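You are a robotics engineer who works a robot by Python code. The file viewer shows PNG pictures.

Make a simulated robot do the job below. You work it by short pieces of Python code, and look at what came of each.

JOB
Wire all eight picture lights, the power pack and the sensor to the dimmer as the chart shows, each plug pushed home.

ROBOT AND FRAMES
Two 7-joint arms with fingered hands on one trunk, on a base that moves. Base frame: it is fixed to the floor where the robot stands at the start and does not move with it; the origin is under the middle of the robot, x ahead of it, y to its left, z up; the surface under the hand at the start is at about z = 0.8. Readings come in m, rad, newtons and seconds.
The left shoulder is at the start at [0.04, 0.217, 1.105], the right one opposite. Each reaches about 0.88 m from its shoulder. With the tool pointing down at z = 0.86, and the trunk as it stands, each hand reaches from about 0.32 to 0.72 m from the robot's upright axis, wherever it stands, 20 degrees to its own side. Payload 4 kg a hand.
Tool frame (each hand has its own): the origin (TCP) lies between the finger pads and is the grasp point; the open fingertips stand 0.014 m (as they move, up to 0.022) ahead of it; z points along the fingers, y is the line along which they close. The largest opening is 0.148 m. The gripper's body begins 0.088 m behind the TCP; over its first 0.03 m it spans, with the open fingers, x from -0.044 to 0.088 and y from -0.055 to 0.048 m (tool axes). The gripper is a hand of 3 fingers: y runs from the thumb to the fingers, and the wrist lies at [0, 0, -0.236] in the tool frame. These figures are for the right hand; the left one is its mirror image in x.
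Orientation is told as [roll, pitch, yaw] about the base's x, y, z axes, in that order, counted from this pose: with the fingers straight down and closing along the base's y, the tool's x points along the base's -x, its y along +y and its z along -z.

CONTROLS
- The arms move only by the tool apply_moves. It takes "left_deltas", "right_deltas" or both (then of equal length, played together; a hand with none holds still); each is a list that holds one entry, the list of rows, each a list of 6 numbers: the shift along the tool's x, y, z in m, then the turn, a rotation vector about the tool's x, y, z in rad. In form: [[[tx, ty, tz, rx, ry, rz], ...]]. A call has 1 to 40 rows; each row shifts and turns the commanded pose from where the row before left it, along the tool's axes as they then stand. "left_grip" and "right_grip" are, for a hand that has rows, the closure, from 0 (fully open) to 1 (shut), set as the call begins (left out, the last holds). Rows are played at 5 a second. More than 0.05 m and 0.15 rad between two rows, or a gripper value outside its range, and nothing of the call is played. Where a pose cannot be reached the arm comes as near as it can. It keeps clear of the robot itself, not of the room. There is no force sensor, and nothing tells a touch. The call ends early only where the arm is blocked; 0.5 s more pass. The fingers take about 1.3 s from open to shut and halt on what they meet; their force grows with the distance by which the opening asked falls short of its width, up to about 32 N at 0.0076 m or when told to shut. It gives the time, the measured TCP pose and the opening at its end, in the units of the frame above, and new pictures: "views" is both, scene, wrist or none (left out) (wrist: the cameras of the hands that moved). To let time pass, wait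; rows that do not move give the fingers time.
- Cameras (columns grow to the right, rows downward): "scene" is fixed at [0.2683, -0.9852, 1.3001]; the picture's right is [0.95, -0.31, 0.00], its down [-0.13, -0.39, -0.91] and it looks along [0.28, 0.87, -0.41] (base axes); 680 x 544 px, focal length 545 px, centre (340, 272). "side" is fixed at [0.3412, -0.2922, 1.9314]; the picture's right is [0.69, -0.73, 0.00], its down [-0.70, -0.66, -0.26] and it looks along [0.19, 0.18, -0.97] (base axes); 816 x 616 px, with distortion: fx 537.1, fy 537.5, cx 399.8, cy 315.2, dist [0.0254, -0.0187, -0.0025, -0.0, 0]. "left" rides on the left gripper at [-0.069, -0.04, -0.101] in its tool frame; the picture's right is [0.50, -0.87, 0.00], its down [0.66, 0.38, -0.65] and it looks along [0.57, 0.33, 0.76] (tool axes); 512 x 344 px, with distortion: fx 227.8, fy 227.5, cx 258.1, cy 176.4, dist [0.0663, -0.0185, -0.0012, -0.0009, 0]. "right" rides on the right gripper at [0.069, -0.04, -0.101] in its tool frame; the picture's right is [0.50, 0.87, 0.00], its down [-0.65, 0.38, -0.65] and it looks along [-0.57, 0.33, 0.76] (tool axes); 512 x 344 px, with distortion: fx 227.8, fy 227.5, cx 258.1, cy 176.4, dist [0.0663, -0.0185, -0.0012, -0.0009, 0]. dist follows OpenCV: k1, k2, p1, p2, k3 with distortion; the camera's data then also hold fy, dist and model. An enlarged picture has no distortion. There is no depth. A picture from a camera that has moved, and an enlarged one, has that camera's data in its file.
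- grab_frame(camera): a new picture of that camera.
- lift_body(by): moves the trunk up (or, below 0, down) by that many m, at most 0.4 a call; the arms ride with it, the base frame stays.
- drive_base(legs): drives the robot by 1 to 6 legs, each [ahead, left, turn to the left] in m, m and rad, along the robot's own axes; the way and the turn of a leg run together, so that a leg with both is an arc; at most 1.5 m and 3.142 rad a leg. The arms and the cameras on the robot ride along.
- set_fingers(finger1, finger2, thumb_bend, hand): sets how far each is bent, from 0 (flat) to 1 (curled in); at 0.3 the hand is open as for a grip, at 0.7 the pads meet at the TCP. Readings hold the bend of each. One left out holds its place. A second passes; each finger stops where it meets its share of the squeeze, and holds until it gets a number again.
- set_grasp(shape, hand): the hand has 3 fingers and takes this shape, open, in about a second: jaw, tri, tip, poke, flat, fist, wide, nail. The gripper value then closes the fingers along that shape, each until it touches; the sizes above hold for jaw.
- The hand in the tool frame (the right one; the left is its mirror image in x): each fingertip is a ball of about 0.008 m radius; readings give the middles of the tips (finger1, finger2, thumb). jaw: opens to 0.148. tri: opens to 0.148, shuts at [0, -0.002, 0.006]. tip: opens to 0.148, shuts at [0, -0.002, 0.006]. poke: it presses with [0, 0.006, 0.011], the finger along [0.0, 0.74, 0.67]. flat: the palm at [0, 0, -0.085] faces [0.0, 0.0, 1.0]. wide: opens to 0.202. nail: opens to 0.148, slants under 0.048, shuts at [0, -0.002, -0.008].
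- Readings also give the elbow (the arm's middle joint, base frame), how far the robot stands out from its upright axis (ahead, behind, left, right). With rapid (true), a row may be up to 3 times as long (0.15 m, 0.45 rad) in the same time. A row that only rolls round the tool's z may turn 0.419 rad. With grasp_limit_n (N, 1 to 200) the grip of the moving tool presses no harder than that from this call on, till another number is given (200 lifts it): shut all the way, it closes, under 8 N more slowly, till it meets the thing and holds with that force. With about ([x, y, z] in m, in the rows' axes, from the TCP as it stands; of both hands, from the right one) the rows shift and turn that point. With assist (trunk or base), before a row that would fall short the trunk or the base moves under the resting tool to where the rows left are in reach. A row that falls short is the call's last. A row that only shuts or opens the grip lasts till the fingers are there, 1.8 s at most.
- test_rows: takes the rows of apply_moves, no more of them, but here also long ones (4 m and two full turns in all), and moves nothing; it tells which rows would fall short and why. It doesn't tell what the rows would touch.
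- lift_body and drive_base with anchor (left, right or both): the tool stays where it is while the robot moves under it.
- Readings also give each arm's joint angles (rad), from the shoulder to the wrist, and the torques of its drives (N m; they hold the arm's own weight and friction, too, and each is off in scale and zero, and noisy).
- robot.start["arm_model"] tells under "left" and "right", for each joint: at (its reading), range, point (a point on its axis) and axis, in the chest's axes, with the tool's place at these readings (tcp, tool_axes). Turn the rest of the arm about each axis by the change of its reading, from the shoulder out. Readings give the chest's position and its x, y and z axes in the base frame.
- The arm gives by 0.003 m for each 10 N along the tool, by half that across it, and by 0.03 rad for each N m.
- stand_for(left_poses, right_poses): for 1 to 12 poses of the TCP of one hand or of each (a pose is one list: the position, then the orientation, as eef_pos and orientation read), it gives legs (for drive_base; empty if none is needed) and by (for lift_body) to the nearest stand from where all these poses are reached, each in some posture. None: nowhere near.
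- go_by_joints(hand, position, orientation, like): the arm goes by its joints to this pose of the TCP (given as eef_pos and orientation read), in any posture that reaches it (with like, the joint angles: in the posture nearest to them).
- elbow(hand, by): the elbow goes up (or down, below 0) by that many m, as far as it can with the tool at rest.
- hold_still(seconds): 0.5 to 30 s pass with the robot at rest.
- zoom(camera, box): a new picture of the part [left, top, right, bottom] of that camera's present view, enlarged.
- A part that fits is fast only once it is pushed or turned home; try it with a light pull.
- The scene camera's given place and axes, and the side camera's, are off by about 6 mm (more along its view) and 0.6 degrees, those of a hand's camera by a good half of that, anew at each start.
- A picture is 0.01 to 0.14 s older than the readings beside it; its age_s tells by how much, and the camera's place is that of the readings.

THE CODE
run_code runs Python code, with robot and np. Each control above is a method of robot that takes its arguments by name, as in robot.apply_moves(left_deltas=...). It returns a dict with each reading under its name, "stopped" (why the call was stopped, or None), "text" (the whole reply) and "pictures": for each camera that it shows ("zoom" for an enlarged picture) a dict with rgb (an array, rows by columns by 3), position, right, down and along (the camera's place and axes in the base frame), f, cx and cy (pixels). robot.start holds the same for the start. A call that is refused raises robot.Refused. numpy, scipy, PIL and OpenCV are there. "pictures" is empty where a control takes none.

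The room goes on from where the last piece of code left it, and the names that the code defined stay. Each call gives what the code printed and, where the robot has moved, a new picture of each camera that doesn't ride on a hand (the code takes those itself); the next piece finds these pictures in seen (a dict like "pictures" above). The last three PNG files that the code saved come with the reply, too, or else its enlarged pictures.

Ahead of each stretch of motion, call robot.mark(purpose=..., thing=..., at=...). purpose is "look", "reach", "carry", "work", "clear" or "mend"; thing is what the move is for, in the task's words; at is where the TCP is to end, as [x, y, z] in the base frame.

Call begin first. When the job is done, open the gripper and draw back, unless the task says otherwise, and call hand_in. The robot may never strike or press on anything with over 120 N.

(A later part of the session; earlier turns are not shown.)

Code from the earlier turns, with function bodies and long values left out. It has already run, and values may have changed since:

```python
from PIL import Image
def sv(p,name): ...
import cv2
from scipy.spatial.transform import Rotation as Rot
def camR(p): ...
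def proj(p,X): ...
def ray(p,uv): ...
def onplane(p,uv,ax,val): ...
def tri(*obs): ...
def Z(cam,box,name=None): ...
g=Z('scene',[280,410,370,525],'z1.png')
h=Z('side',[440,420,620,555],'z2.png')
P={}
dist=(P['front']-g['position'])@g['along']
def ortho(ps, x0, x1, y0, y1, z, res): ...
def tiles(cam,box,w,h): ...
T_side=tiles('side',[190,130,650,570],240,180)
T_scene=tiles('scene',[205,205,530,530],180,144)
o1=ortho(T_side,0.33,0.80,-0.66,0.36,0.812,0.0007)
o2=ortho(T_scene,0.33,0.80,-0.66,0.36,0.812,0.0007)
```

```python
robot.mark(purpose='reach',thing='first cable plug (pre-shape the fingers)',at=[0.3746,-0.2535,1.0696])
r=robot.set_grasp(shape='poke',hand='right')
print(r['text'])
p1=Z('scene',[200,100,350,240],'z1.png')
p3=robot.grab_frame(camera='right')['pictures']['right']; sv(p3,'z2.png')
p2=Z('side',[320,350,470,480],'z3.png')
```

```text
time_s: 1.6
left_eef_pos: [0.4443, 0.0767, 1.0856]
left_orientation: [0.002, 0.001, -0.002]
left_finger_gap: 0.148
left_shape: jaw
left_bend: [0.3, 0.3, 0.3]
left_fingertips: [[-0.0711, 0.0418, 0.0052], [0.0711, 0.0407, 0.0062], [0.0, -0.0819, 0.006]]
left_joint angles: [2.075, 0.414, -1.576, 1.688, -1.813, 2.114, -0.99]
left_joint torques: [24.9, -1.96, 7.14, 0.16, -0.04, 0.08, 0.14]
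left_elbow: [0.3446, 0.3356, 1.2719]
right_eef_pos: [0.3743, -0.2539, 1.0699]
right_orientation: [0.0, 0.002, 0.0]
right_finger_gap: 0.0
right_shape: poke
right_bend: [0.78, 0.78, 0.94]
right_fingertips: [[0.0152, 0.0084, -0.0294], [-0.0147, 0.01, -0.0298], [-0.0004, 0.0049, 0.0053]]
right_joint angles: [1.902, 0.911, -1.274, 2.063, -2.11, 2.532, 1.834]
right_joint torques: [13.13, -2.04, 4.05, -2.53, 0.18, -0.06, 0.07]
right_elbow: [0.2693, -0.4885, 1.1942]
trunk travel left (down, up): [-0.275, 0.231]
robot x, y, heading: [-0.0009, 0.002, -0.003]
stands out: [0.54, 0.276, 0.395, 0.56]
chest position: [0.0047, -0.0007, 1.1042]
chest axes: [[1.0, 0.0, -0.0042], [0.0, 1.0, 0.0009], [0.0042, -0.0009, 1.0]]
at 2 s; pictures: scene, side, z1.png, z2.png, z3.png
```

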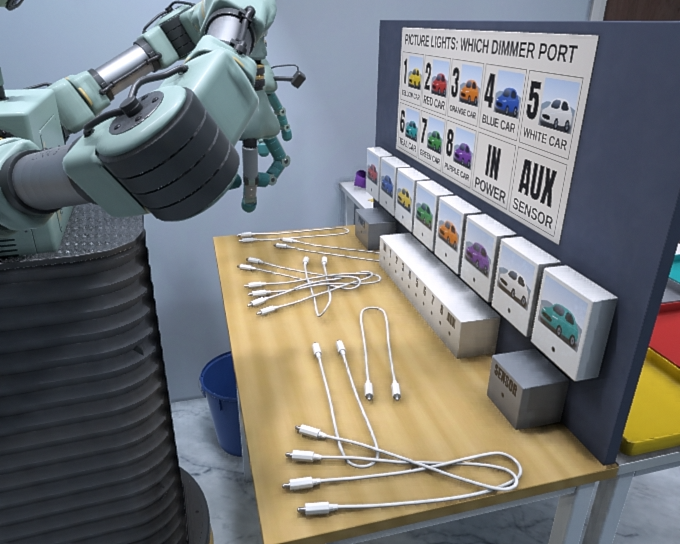

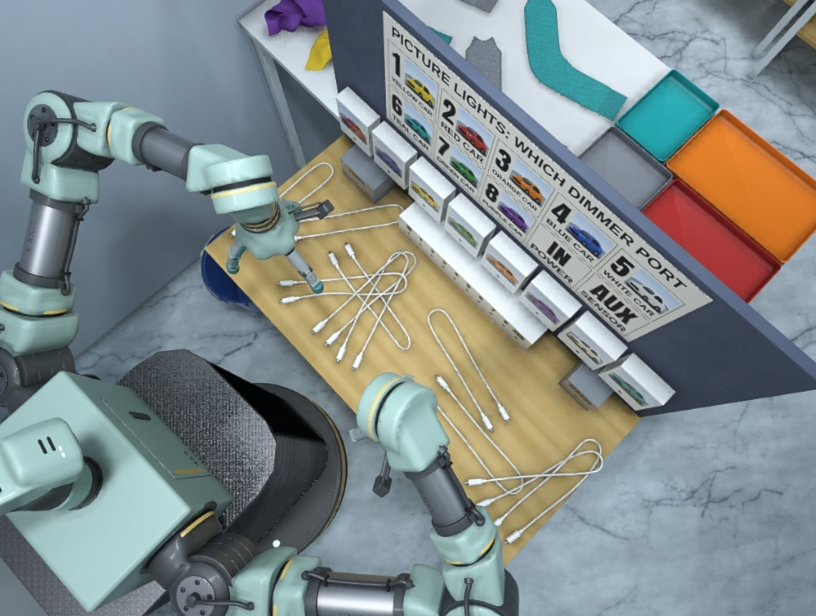

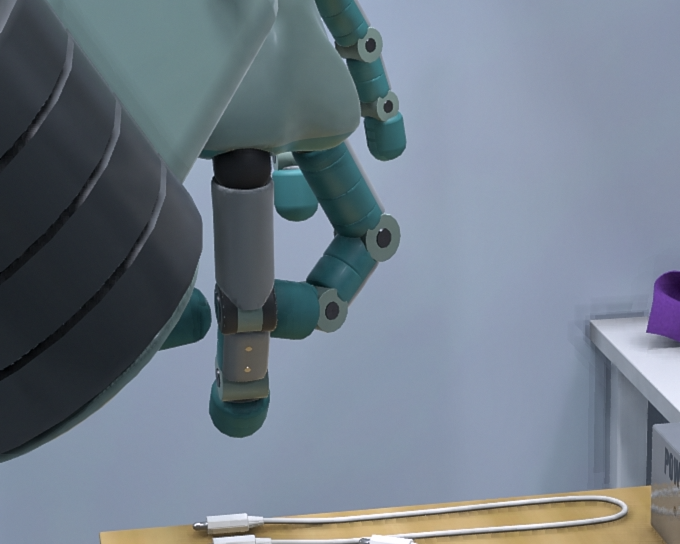

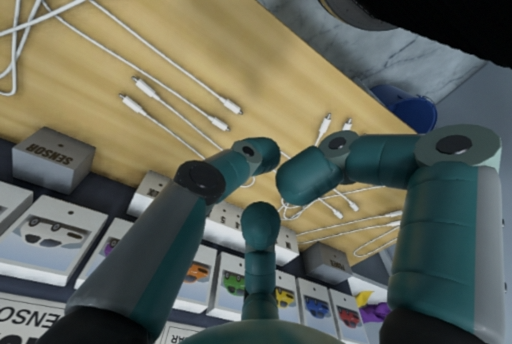

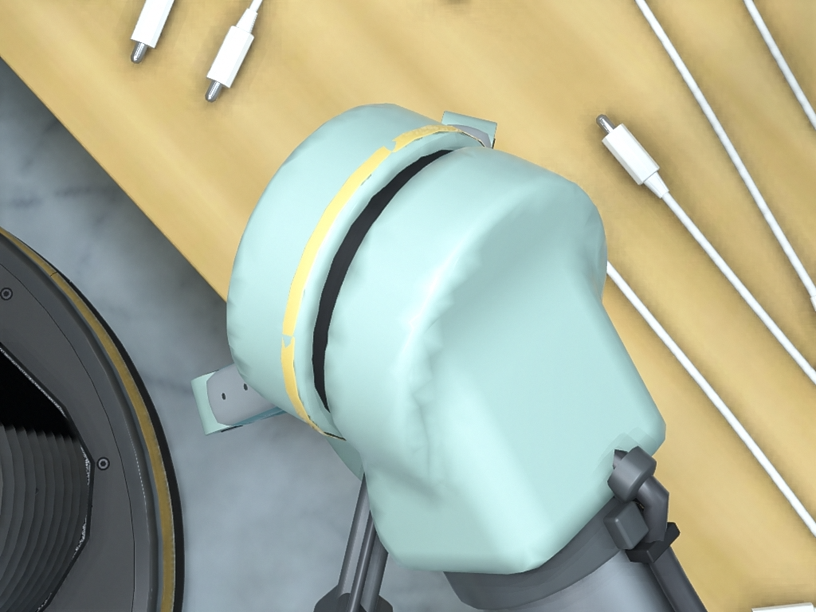

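```python
rc0=robot.start['pictures']['right']; lc0=robot.start['pictures']['left']
r=robot.set_fingers(finger1=0.61,thumb_bend=0.61,hand='right')
print({k:v for k,v in r.items() if k.startswith('right')})
p1=Z('scene',[200,120,325,220],'z1.png')
p3=Z('right',[130,60,386,232],'z2.png')
p2=Z('scene',[250,45,325,105],'z3.png')
print({a_:b_ for a_,b_ in p3.items() if a_!='rgb'},p3['rgb'].shape)
```

```text
{'right_eef_pos': [0.3717, -0.2519, 1.0705], 'right_orientation': [0.0, 0.002, 0.0], 'right_finger_gap': 0.0189, 'right_shape': 'fingers', 'right_bend': [0.63, 0.78, 0.63], 'right_fingertips': [[0.0198, 0.0111, 0.0042], [-0.0157, 0.0105, -0.0321], [0.0, -0.0171, -0.0014]], 'right_joint angles': [1.904, 0.909, -1.269, 2.066, -2.108, 2.536, 1.84], 'right_joint torques': [13.42, -2.82, 3.81, -2.9, 0.23, 0.04, -0.01], 'right_elbow': [0.2695, -0.4852, 1.1931]}
{'position': array([ 0.3034, -0.2926,  1.1698]), 'right': array([-0.5005,  0.8657,  0.003 ]), 'down': array([0.6565, 0.3772, 0.6532]), 'along': array([ 0.5643,  0.329 , -0.7571]), 'f': 463.0, 'cx': 255.7, 'cy': 232.7, 'age_s': 0.022} (346, 512, 3)
at 4 s; pictures: scene, side, z1.png, z2.png, z3.png
```

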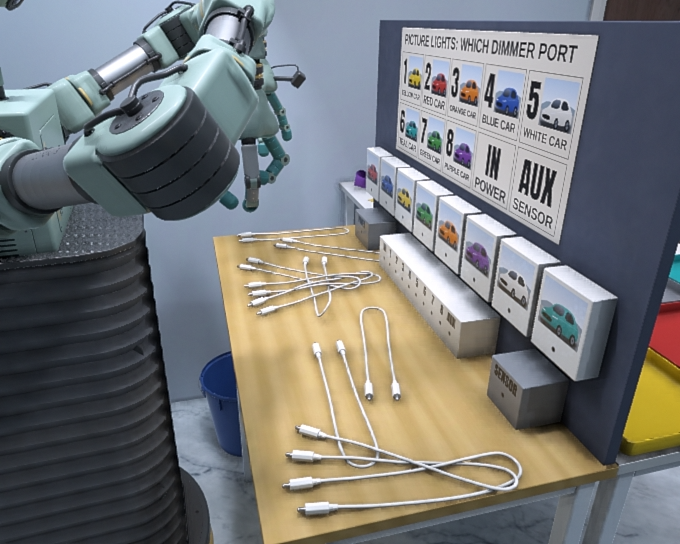

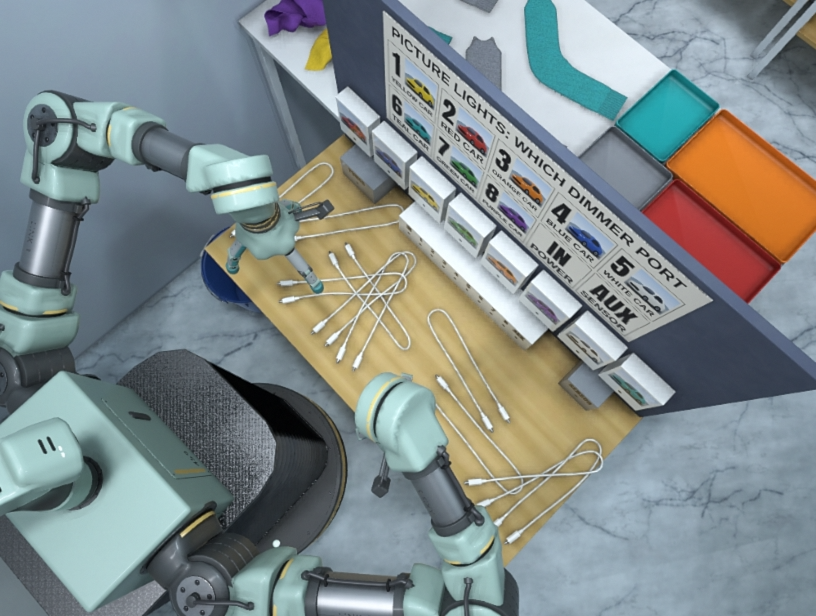

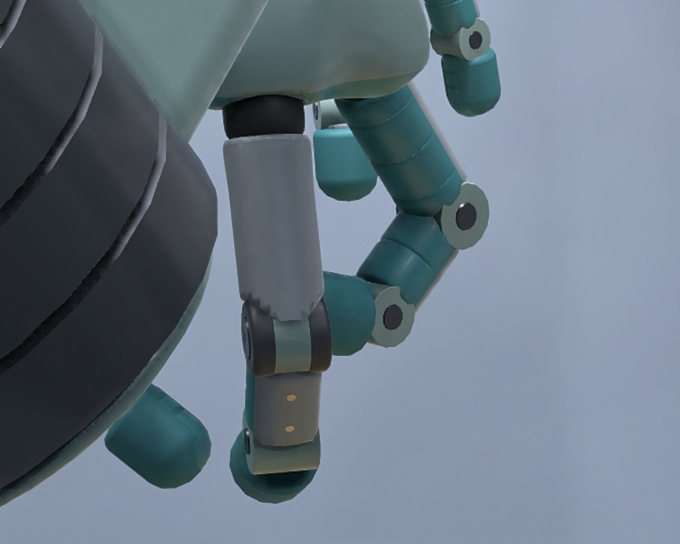

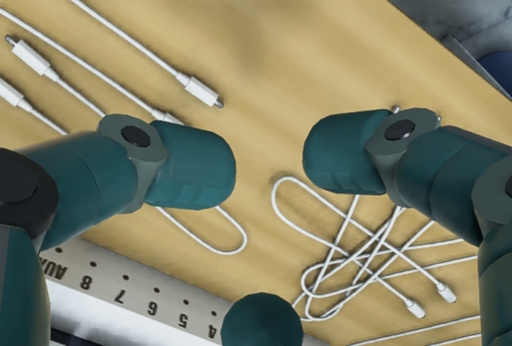

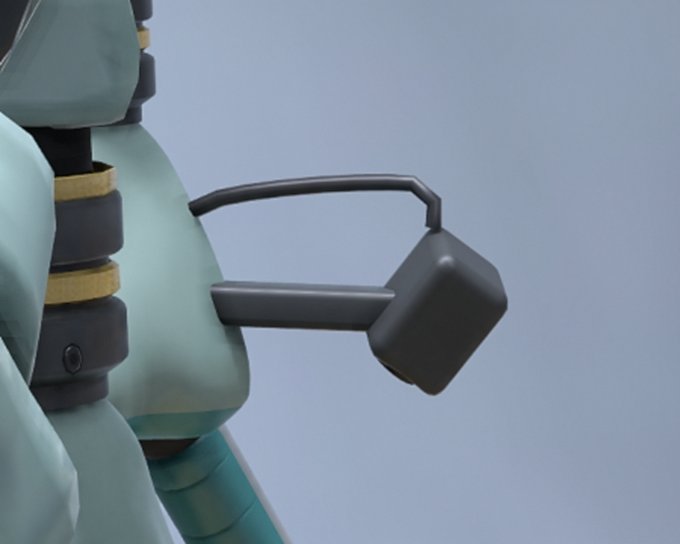

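```python
for i in range(2):
    r=robot.grab_frame(camera='right'); print(r['text']); print({a_:b_ for a_,b_ in r['pictures']['right'].items() if a_!='rgb'})
sv(r['pictures']['right'],'z1.png')
r=robot.test_rows(right_deltas=[[[0,0,0,0,0,0]]]); print(r['text'])
print([m for m in dir(robot) if not m.startswith('_')])
```

```text
taken
{'position': array([ 0.3034, -0.2926,  1.1698]), 'right': array([-0.5005,  0.8657,  0.003 ]), 'down': array([0.6565, 0.3772, 0.6532]), 'along': array([ 0.5643,  0.329 , -0.7571]), 'f': 227.8, 'cx': 258.1, 'cy': 176.4, 'fy': 227.5, 'dist': array([ 0.0663, -0.0185, -0.0012, -0.0009,  0.    ]), 'model': 'radial', 'age_s': 0.022}
taken
{'position': array([ 0.3034, -0.2926,  1.1698]), 'right': array([-0.5005,  0.8657,  0.003 ]), 'down': array([0.6565, 0.3772, 0.6532]), 'along': array([ 0.5643,  0.329 , -0.7571]), 'f': 227.8, 'cx': 258.1, 'cy': 176.4, 'fy': 227.5, 'dist': array([ 0.0663, -0.0185, -0.0012, -0.0009,  0.    ]), 'model': 'radial', 'age_s': 0.022}
every row is in reach
right fingertips at the last pose, as now bent (base frame): [[0.355, -0.241, 1.067], [0.39, -0.242, 1.103], [0.374, -0.269, 1.072]]
['Refused', 'start']
at 4 s; pictures: scene, side, z1.png
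```

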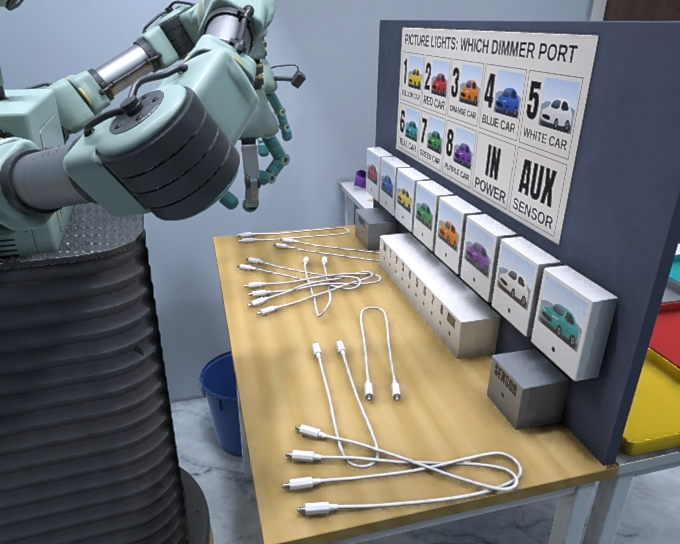

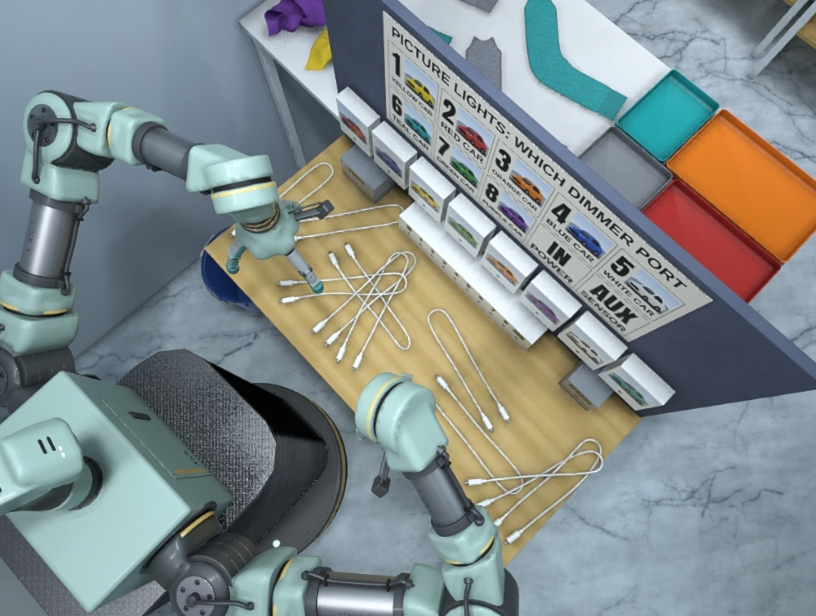

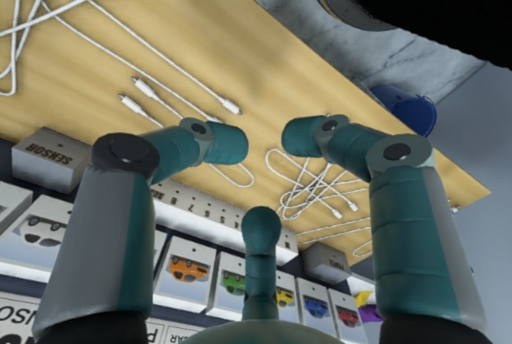

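```python
r=robot.set_fingers(finger1=0.58,thumb_bend=0.58,hand='right')
print({k:v for k,v in r.items() if k.startswith('right')},r['time_s'],r['stopped'])
p1=Z('scene',[200,120,325,220],'z1.png')
p3=robot.grab_frame(camera='right')['pictures']['right']; sv(p3,'z2.png');print(p3['position'])
```

```text
{'right_eef_pos': [0.3717, -0.2517, 1.0707], 'right_orientation': [0.0, 0.002, 0.0], 'right_finger_gap': 0.0338, 'right_shape': 'fingers', 'right_bend': [0.57, 0.78, 0.59], 'right_fingertips': [[0.0283, 0.0157, 0.0059], [-0.0157, 0.0105, -0.0321], [0.0, -0.0229, -0.002]], 'right_joint angles': [1.904, 0.909, -1.269, 2.066, -2.108, 2.536, 1.84], 'right_joint torques': [13.2, -2.06, 3.71, -2.28, 0.12, -0.06, 0.05], 'right_elbow': [0.2695, -0.4852, 1.1931]} 4.8 None
[ 0.3035 -0.2925  1.17  ]
at 5 s; pictures: scene, side, z1.png, z2.png
```

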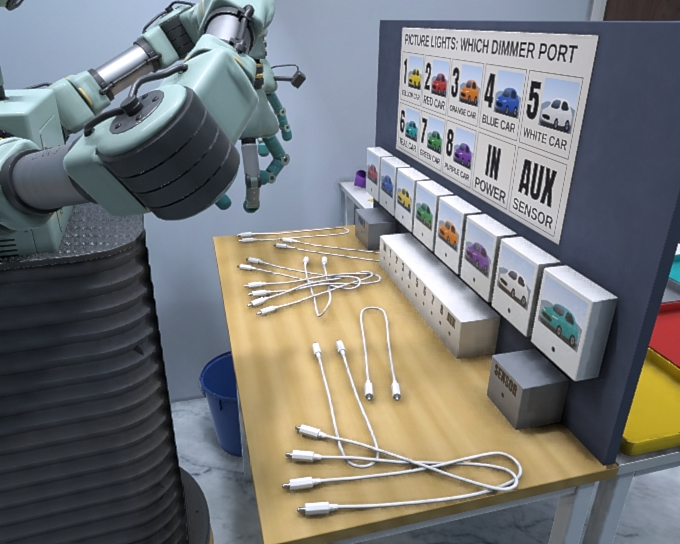

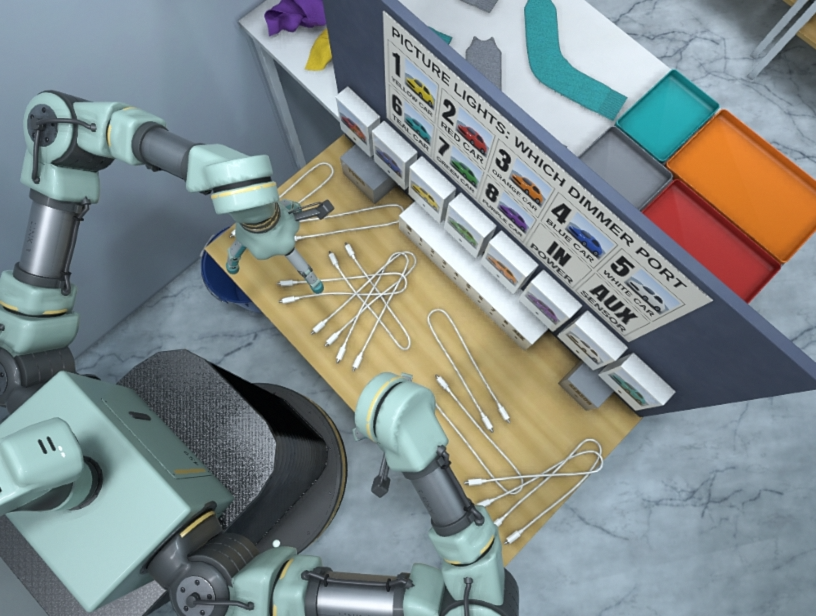

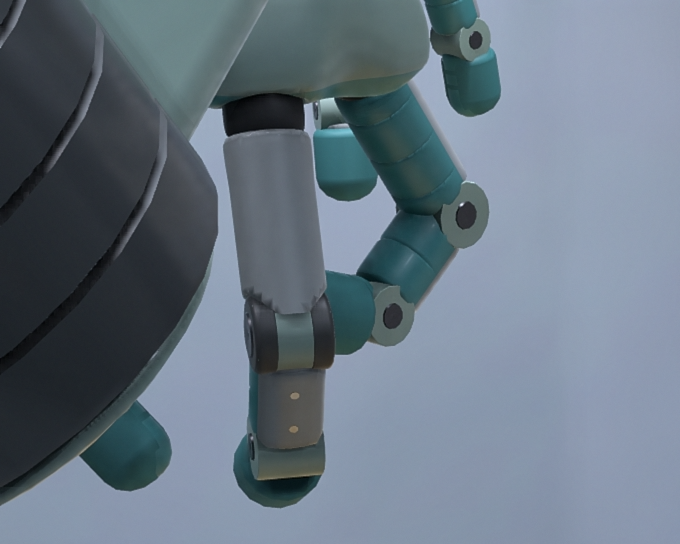

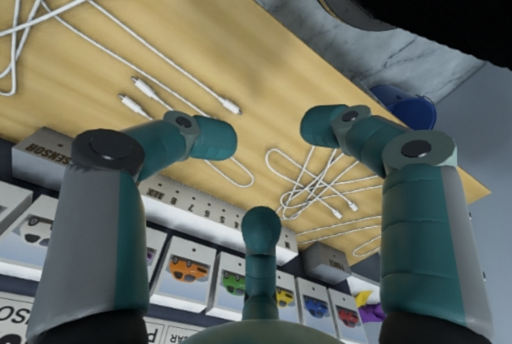

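```python
R0=np.diag([-1.,1.,-1.])
def rpy2R(o): return Rot.from_euler('xyz',o).as_matrix()@R0
def R2rpy(R): return Rot.from_matrix(R@R0).as_euler('xyz')
def pose(r,h): return np.array(r[h+'_eef_pos'],float),rpy2R(r[h+'_orientation'])
def totool(p,pos,R):
    q=dict(p); q['position']=R.T@(np.array(p['position'])-pos)
    for k in ['right','down','along']: q[k]=R.T@np.array(p[k])
    return q
pos,R=pose(robot.start,'right'); ct=totool(rc0,pos,R); print({k:v for k,v in ct.items() if k!='rgb'})
pos,R=pose(r,'right'); print(totool(p3,pos,R)['position'])
pos,R=pose(robot.start,'left'); ctl=totool(lc0,pos,R); print({k:v for k,v in ctl.items() if k!='rgb'})
def fj(uv,f,off):
    e={'t':np.array([0,-1,0.]),'1':np.array([.866,.5,0])}[f]; n={'t':np.array([1,0,0.]),'1':np.array([.5,-.866,0])}[f]
    o,d=ray(ct,uv); t=(off-o@n)/(d@n); X=o+t*d; return np.array([X@e,X[2]])
for nm,f_,pip,dip,tip in [('open t','t',(55,148),(75,79),(0.082,0.006)),('open 1','1',(463,146),(445,80),(0.082,0.006)),('poke t','t',(201,180),(248,151),(-0.005,0.0053)),('tuck 1','1',(453,143),(337,144),(0.0174,-0.0294)),
  ('.61 t','t',(126,154),(199,128),(0.0171,-0.0014)),('.61 1','1',(398,152),(331,126),(0.0227,0.0042)),('.58 t','t',(105,151),(183,121),(0.0229,-0.002)),('.58 1','1',(417,149),(349,114),(0.0324,0.0059))]:
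    A=fj(pip,f_,0.0105);B=fj(dip,f_,0.0095);C=np.array(tip)
    an=lambda v:np.degrees(np.arctan2(-v[0],v[1])).round(0)
    print(nm,A,B,C,'L2',np.linalg.norm(B-A).round(4),'L3',np.linalg.norm(C-B).round(4),an(A-np.array([0.036,-0.092])),an(B-A),an(C-B))
q1=Z('right',[170,80,350,200],'z1.png')
```

```text
{'position': array([ 0.0699, -0.0394, -0.1003]), 'right': array([ 0.5006,  0.8657, -0.0009]), 'down': array([-0.6544,  0.3778, -0.655 ]), 'along': array([-0.5667,  0.3284,  0.7556]), 'f': 227.8, 'cx': 258.1, 'cy': 176.4, 'fy': 227.5, 'dist': array([ 0.0663, -0.0185, -0.0012, -0.0009,  0.    ]), 'model': 'radial', 'age_s': 0.013}
[ 0.0684 -0.0408 -0.0992]
{'position': array([-0.07  , -0.0385, -0.1   ]), 'right': array([ 0.4982, -0.8671, -0.0001]), 'down': array([ 0.6558,  0.3768, -0.6542]), 'along': array([0.5673, 0.3259, 0.7563]), 'f': 227.8, 'cx': 258.1, 'cy': 176.4, 'fy': 227.5, 'dist': array([ 0.0663, -0.0185, -0.0012, -0.0009,  0.    ]), 'model': 'radial', 'age_s': 0.03}
open t [ 0.069  -0.0462] [ 0.083  -0.0098] [0.082 0.006] L2 0.039 L3 0.0158 -36.0 -21.0 4.0
open 1 [ 0.071  -0.0467] [ 0.0846 -0.0129] [0.082 0.006] L2 0.0364 L3 0.019 -38.0 -22.0 8.0
poke t [ 0.0294 -0.0372] [ 0.0104 -0.0032] [-0.005   0.0053] L2 0.0389 L3 0.0176 7.0 29.0 61.0
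tuck 1 [ 0.07   -0.0444] [ 0.0431 -0.0222] [ 0.0174 -0.0294] L2 0.0349 L3 0.0267 -36.0 51.0 106.0
.61 t [ 0.0544 -0.0385] [ 0.0366 -0.0034] [ 0.0171 -0.0014] L2 0.0394 L3 0.0196 -19.0 27.0 84.0
.61 1 [ 0.058 -0.04 ] [ 0.044  -0.0084] [0.0227 0.0042] L2 0.0346 L3 0.0247 -23.0 24.0 60.0
.58 t [ 0.0595 -0.0406] [ 0.0441 -0.0039] [ 0.0229 -0.002 ] L2 0.0398 L3 0.0213 -25.0 23.0 85.0
.58 1 [ 0.0625 -0.0417] [ 0.0527 -0.0057] [0.0324 0.0059] L2 0.0372 L3 0.0234 -28.0 15.0 60.0
at 5 s; pictures: z1.png
```

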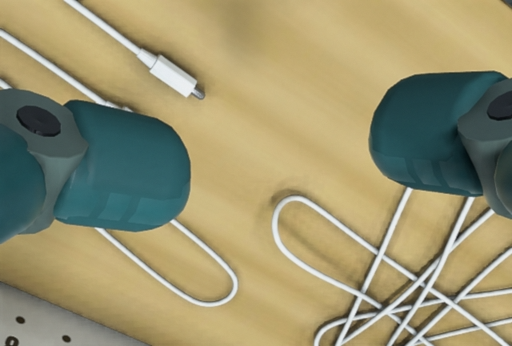

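```python
robot.mark(purpose='reach',thing='cable plug (pre-shape the left fingers)',at=[0.4443,0.0769,1.0858])
r=robot.set_fingers(finger1=0.6,finger2=1.0,thumb_bend=0.6,hand='left')
print({k:v for k,v in r.items() if k.startswith('left') or k=='right_fingertips'},r['time_s'],r['stopped'])
p1=Z('scene',[220,70,320,150],'z1.png')
p3=robot.grab_frame(camera='left')['pictures']['left']; sv(p3,'z2.png');print(p3['position'])
```

```text
{'left_eef_pos': [0.4439, 0.0782, 1.0868], 'left_orientation': [0.002, 0.001, -0.002], 'left_finger_gap': 0.0308, 'left_shape': 'fingers', 'left_bend': [0.6, 0.91, 0.39], 'left_fingertips': [[-0.0227, 0.013, 0.0055], [-0.0179, -0.0111, -0.0262], [-0.0009, -0.0261, 0.0054]], 'left_joint angles': [2.077, 0.417, -1.574, 1.691, -1.812, 2.115, -0.988], 'left_joint torques': [25.05, -1.39, 7.2, 0.1, -0.05, 0.08, 0.14], 'left_elbow': [0.3413, 0.338, 1.273], 'right_fingertips': [[0.0283, 0.0157, 0.0059], [-0.0157, 0.0105, -0.0321], [0.0, -0.0229, -0.002]]} 7.0 None
[0.5134 0.0388 1.1863]
at 7 s; pictures: scene, side, z1.png, z2.png
```

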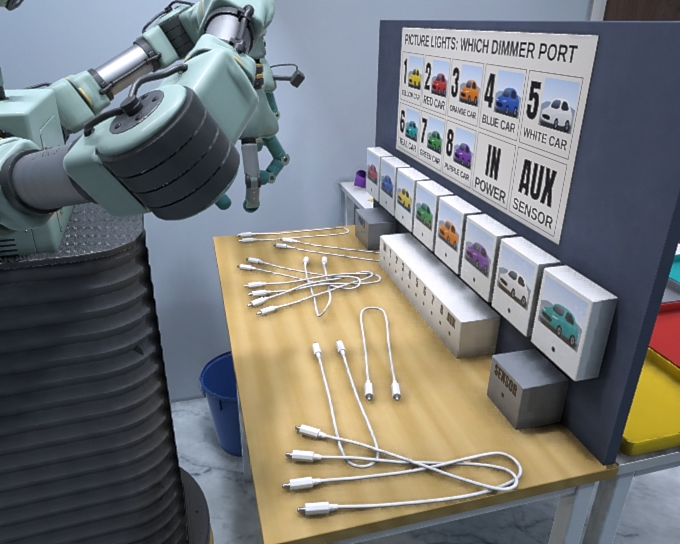

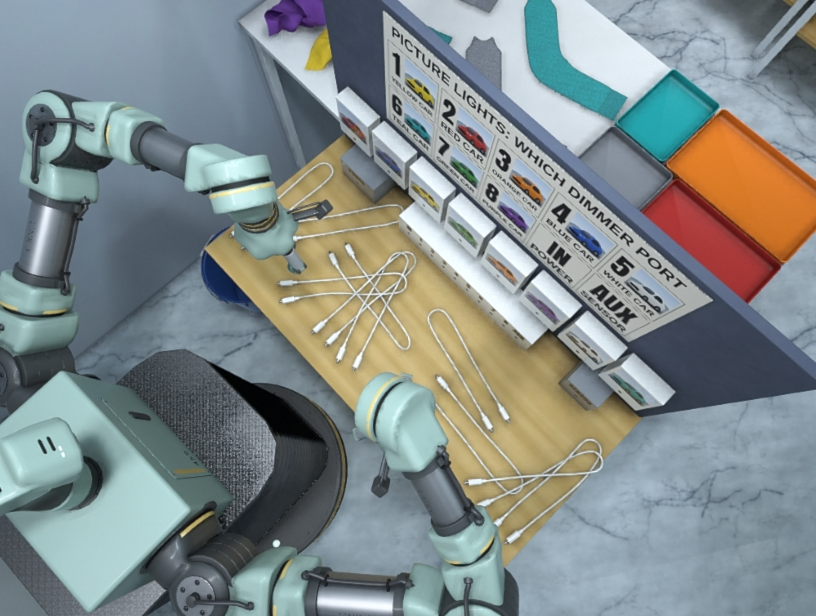

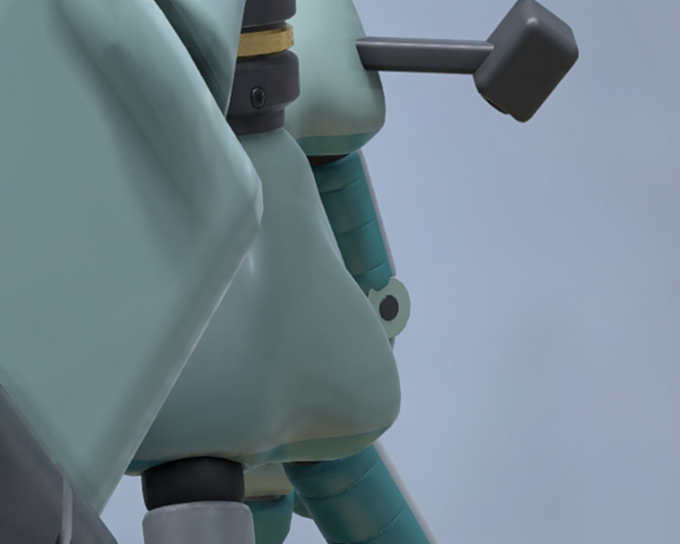

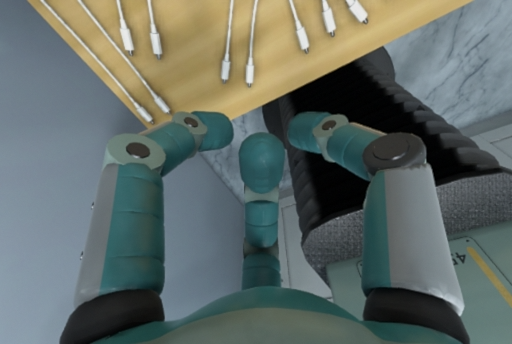

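```python
robot.mark(purpose='reach',thing='first cable plug (pre-shape the fingers)',at=[0.3746,-0.2535,1.0696])
r=robot.set_grasp(shape='jaw',hand='right')
r=robot.set_fingers(finger1=0.61,finger2=1.0,thumb_bend=0.61,hand='right')
print({k:v for k,v in r.items() if k.startswith('right')},r['time_s'],r['stopped'])
p1=Z('scene',[200,120,325,220],'z1.png')
gs=Z('side',[455,385,535,445],'z2.png')
p3=robot.grab_frame(camera='right')['pictures']['right']; sv(p3,'z3.png');print(p3['position'])
```

```text
{'right_eef_pos': [0.3717, -0.2518, 1.0707], 'right_orientation': [0.0, 0.002, 0.0], 'right_finger_gap': 0.0281, 'right_shape': 'fingers', 'right_bend': [0.61, 0.74, 0.61], 'right_fingertips': [[0.022, 0.0122, 0.0057], [-0.0018, 0.0012, 0.0], [0.0, -0.0248, 0.006]], 'right_joint angles': [1.904, 0.909, -1.269, 2.066, -2.108, 2.536, 1.84], 'right_joint torques': [13.4, -2.33, 4.17, -2.15, 0.14, -0.07, -0.01], 'right_elbow': [0.2695, -0.4852, 1.1931]} 9.4 None
[ 0.3034 -0.2925  1.17  ]
at 9 s; pictures: scene, side, z1.png, z2.png, z3.png
```

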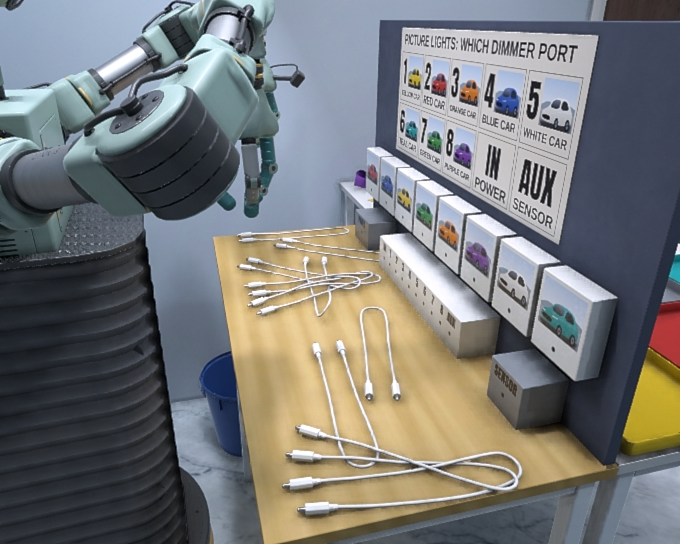

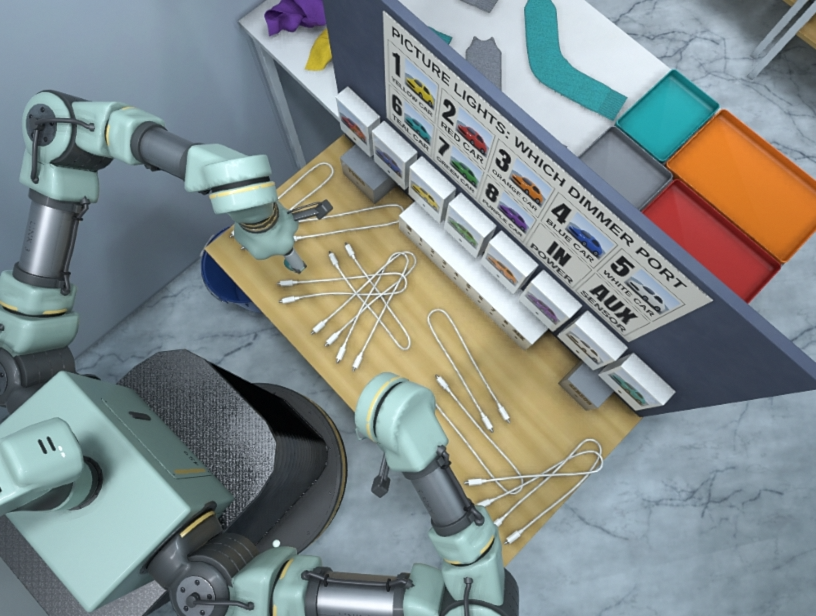

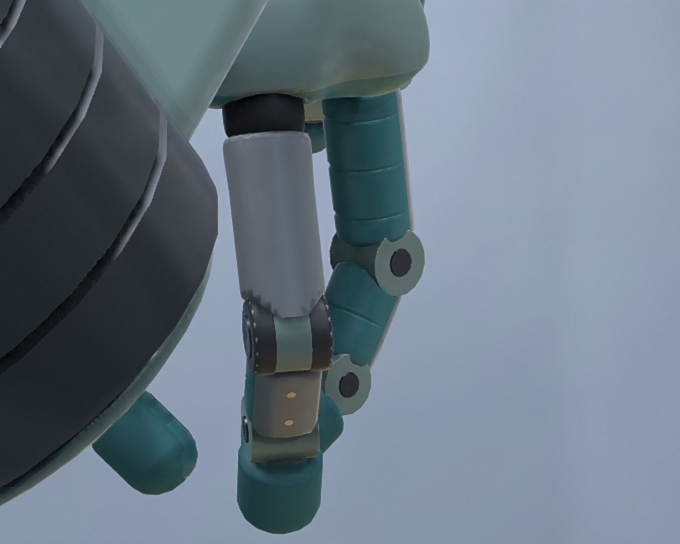

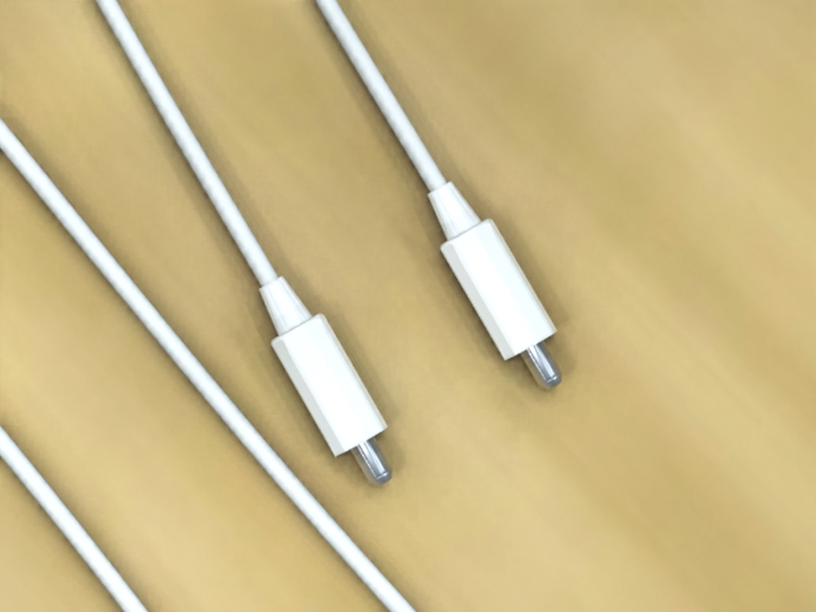

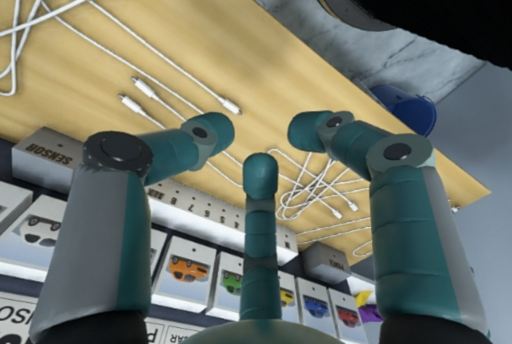

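```python
p3=robot.grab_frame(camera='right')['pictures']['right']; sv(p3,'z1.png');print(p3['position'],p3['age_s'])
r=robot.test_rows(right_deltas=[[[0,0,0,0,0,0]]],left_deltas=[[[0,0,0,0,0,0]]]); print(r['text'])
p3=Z('right',[170,80,350,200],'z2.png')
p3=Z('left',[170,80,350,200],'z3.png')
```

```text
[ 0.3034 -0.2925  1.17  ] 0.039
every row is in reach
left fingertips at the last pose, as now bent (base frame): [[0.467, 0.092, 1.081], [0.462, 0.069, 1.132], [0.444, 0.06, 1.087]]
right fingertips at the last pose, as now bent (base frame): [[0.352, -0.24, 1.065], [0.376, -0.251, 1.072], [0.374, -0.277, 1.065]]
at 9 s; pictures: scene, side, z1.png, z2.png, z3.png
```

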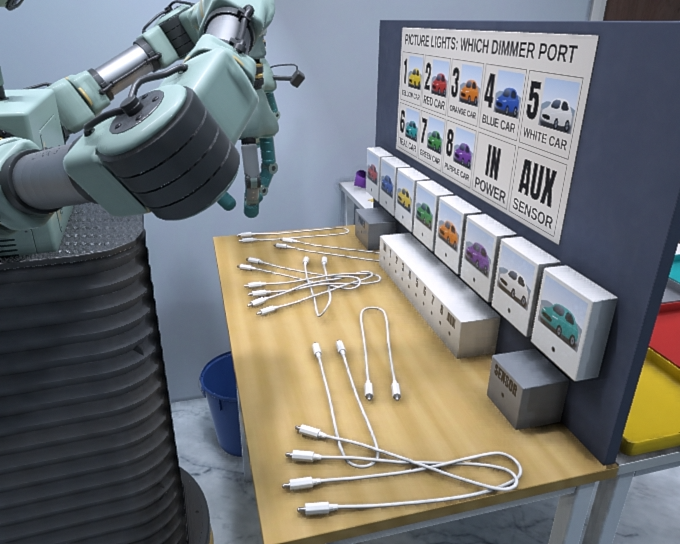

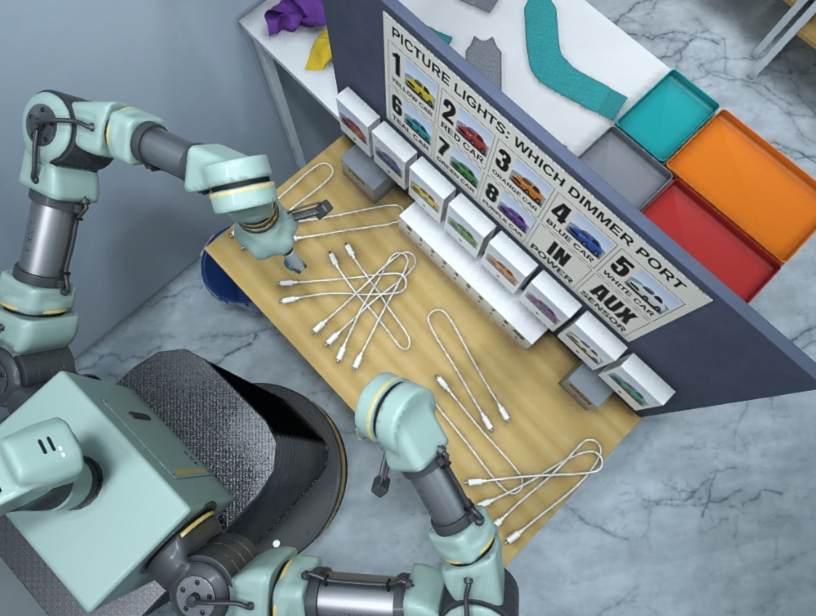

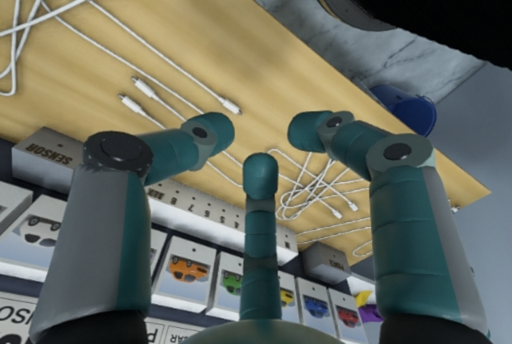

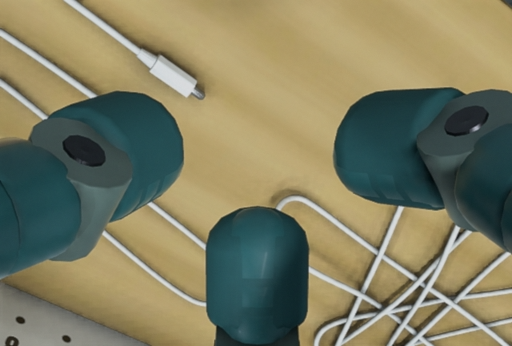

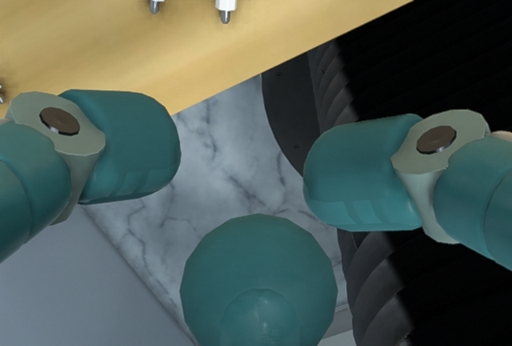

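```python
r=robot.hold_still(seconds=1.5)
print({k:v for k,v in r.items() if 'fing' in k or 'bend' in k or 'eef' in k},r['time_s'])
p1=Z('scene',[200,120,325,220],'z1.png')
p3=Z('right',[100,60,420,275],'z2.png')
p3=Z('left',[100,60,420,275],'z3.png')
```

```text
{'left_eef_pos': [0.4441, 0.0782, 1.0867], 'left_finger_gap': 0.0253, 'left_bend': [0.6, 1.0, 0.61], 'left_fingertips': [[-0.0227, 0.013, 0.0055], [-0.0189, -0.0107, -0.0452], [-0.0002, -0.0199, -0.0002]], 'right_eef_pos': [0.3717, -0.2518, 1.0707], 'right_finger_gap': 0.0221, 'right_bend': [0.61, 0.99, 0.62], 'right_fingertips': [[0.022, 0.0122, 0.0057], [0.0182, -0.0095, -0.0437], [-0.0001, -0.0165, 0.0003]]} 10.9
at 11 s; pictures: scene, side, z1.png, z2.png, z3.png
```

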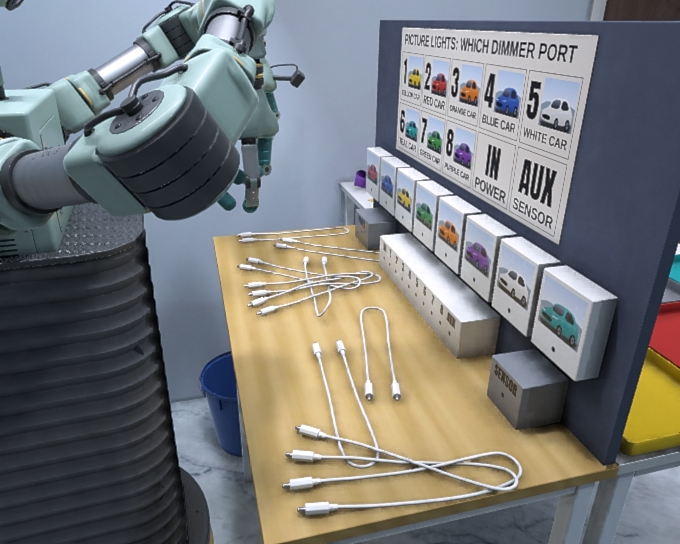

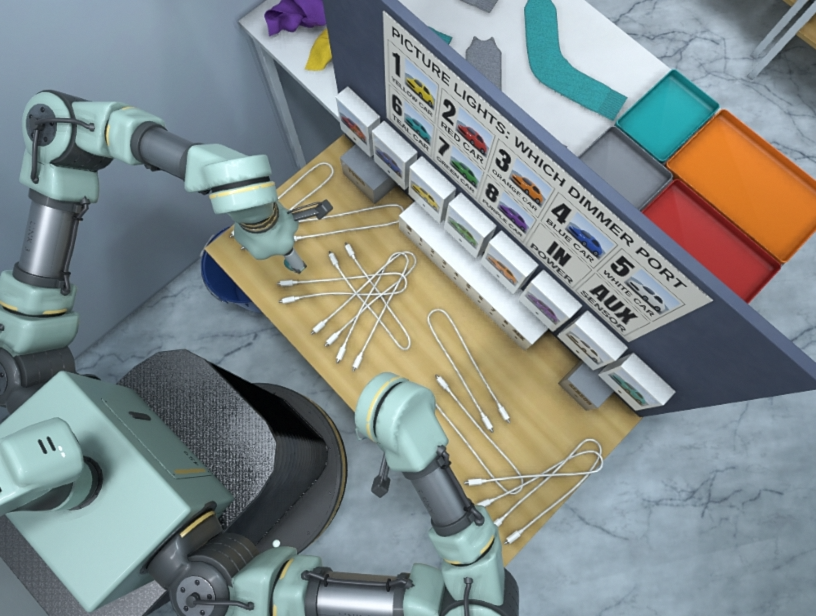

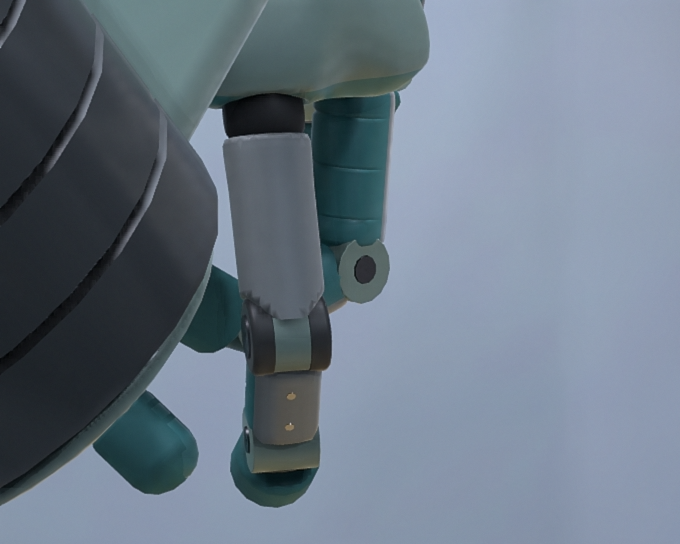

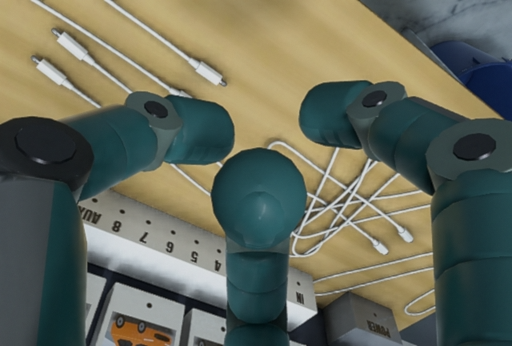

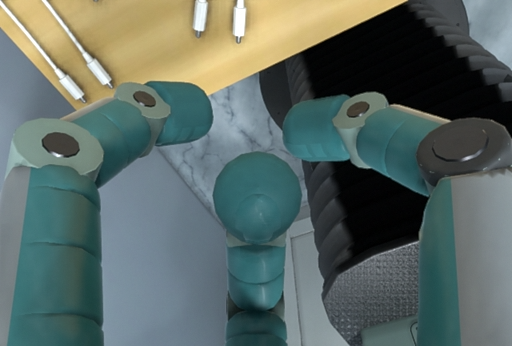

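```python
from scipy.interpolate import PchipInterpolator
SG={'right':1,'left':-1}
def uvec(h): return np.array([0.8660254*SG[h],-0.5,0])
def Rof(h,yaw,tilt,roll=0.,pitch=0.):
    # yaw: heading of the plug (deg), tilt: hand leaned back from upright, roll about the plug's axis, pitch: nose down
    G=Rot.from_euler('ZYX',[yaw,pitch,roll],degrees=True).as_matrix(); t=np.radians(tilt)
    zw=np.array([np.sin(t),0,-np.cos(t)]); uw=np.array([np.cos(t),0,np.sin(t)])
    u=uvec(h); z=np.array([0,0,1.])
    return G@np.column_stack([uw,np.cross(zw,uw),zw])@np.column_stack([u,np.cross(z,u),z]).T
def PT(h): return 0.0087*uvec(h)+np.array([0,0,0.006])   # pinch point in the tool frame
def q2pose(h,q):
    R=Rof(h,*q[3:6]); return np.array(q[:3])-R@PT(h),R
def pose2q(h,p,R,yawnear=0):
    u=R@uvec(h); z=R[:,2]; w=np.cross(z,u)  # w points to the right
    yaw=np.degrees(np.arctan2(w[0],-w[1])); yaw+=360*np.round((yawnear-yaw)/360)
    e1=np.array([np.cos(np.radians(yaw)),np.sin(np.radians(yaw)),0])
    return np.r_[p+R@PT(h),yaw,np.degrees(np.arcsin(z@e1)),np.degrees(np.arcsin(-w[2]))]
CMD={'right':(np.array([0.3738,-0.2526,1.0699]),rpy2R([0,0.002,0])),'left':(np.array([0.4443,0.0776,1.086]),rpy2R([0.001,0.001,-0.002]))}
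Q={'right':pose2q('right',*CMD['right'],-150),'left':pose2q('left',*CMD['left'],-30)}
print(Q)
def path(h,wps,v=0.04,w=0.135,q0=None,nmin=1,ease=True):
    qs=np.array([Q[h] if q0 is None else q0]+[np.array(x,float) for x in wps])
    seg=np.array([max(np.linalg.norm((b-a)[:3])/v,np.linalg.norm(np.radians((b-a)[3:]))/w,1e-3) for a,b in zip(qs,qs[1:])])
    s=np.r_[0,np.cumsum(seg)]
    if len(qs)>2:
        f=PchipInterpolator(s,qs)
    else: f=lambda t: qs[0]+(qs[1]-qs[0])*(np.asarray(t)/s[-1])[:,None]
    ss=np.linspace(0,s[-1],400); dq=f(ss); ps=[q2pose(h,q) for q in dq]
    c=np.r_[0,np.cumsum([max(np.linalg.norm(b[0]-a[0])/v,Rot.from_matrix(a[1].T@b[1]).magnitude()/w,1e-9) for a,b in zip(ps,ps[1:])])]
    L=c[-1]; ramp=2 if (ease and L>2) else 0
    n=max(int(np.ceil(L+ramp*0.7)),nmin)
    while True:
        k=np.arange(n); sp=np.minimum(1,np.minimum(k+1,n-k)/(ramp+1)); sp=sp/sp.sum()*L
        if sp.max()<=1.04: break
        n+=1
    return f(np.interp(np.cumsum(sp),c,ss))
def rows_of(h,qs,start=None):
    p,R=CMD[h] if start is None else start; rows=[]
    for q in qs:
        p2,R2=q2pose(h,q); rows.append([float(x) for x in np.r_[R.T@(p2-p),Rot.from_matrix(R.T@R2).as_rotvec()]]); p,R=p2,R2
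    return rows
def test(h,qs):
    out=robot.test_rows(**{h+'_deltas':[rows_of(h,qs)]}); return out['text']
LOG=[]
def play(h,qs,views=None,**kw):
    global last
    for i in range(0,len(qs),40):
        part=qs[i:i+40]
        if views: kw['views']=views
        r=robot.apply_moves(**{h+'_deltas':[rows_of(h,part)]},**kw); last=r
        CMD[h]=q2pose(h,part[-1]); Q[h]=np.array(part[-1]); p,R=pose(r,h)
        e=p-CMD[h][0]; er=Rot.from_matrix(R@CMD[h][1].T).as_rotvec(); LOG.append((h,Q[h].copy(),e,er))
        print('t',r['time_s'],'rows',len(part),'stopped',r['stopped'],'err mm',(e*1000).round(1),'mrad',(er*1000).round(0),'q',np.round(r[h+'_joint angles'],2),'tips',r[h+'_fingertips'],r[h+'_bend'])
        if r['stopped']: print(r['text']); break
    return r
def go(h,wps,v=0.04,w=0.135,nmin=1,**kw): return play(h,path(h,wps,v,w,nmin=nmin),**kw)
def mark(h,purpose,thing,q): robot.mark(purpose=purpose,thing=thing,at=[round(float(x),4) for x in q2pose(h,q)[0]])
fr=onplane(gs,(530,347),2,0.810); bk=onplane(gs,(467,234),2,0.810); e1=(fr-bk)/np.linalg.norm(fr-bk); yawG=np.degrees(np.arctan2(e1[1],e1[0])); print(fr,bk,yawG)
TH=32
pp=fr-0.019*e1
hov=[pp[0],pp[1],0.86,yawG,TH,0]
print(test('right',[hov,[pp[0],pp[1],0.81,yawG,TH,0],[0.6,-0.33,0.86,-40,TH,0],[0.663,-0.30,0.833,-2.7,TH,0],[0.6,-0.35,0.86,-2.7,TH,0],[0.655,-0.467,0.833,-2.7,TH,0],[0.6,-0.45,0.92,-2.7,TH,0],[0.69,-0.506,0.924,-2.7,TH,0]]))
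print(test('right',path('right',[hov])))
```

```text
{'right': array([   0.3663,   -0.257 ,    1.0639, -150.    ,    0.0992,   -0.0573]), 'left': array([  0.4518,   0.0732,   1.08  , -30.1146,  -0.0783,   0.021 ])}
[ 0.5481 -0.3994  0.81  ] [ 0.5565 -0.3755  0.81  ] -109.31310057234393
every row is in reach
right fingertips at the last pose, as now bent (base frame): [[0.693, -0.527, 0.928], [0.674, -0.505, 0.974], [0.688, -0.491, 0.93]]
every row is in reach
right fingertips at the last pose, as now bent (base frame): [[0.533, -0.378, 0.864], [0.56, -0.366, 0.91], [0.57, -0.383, 0.866]]
at 11 s; pictures: scene, side
```

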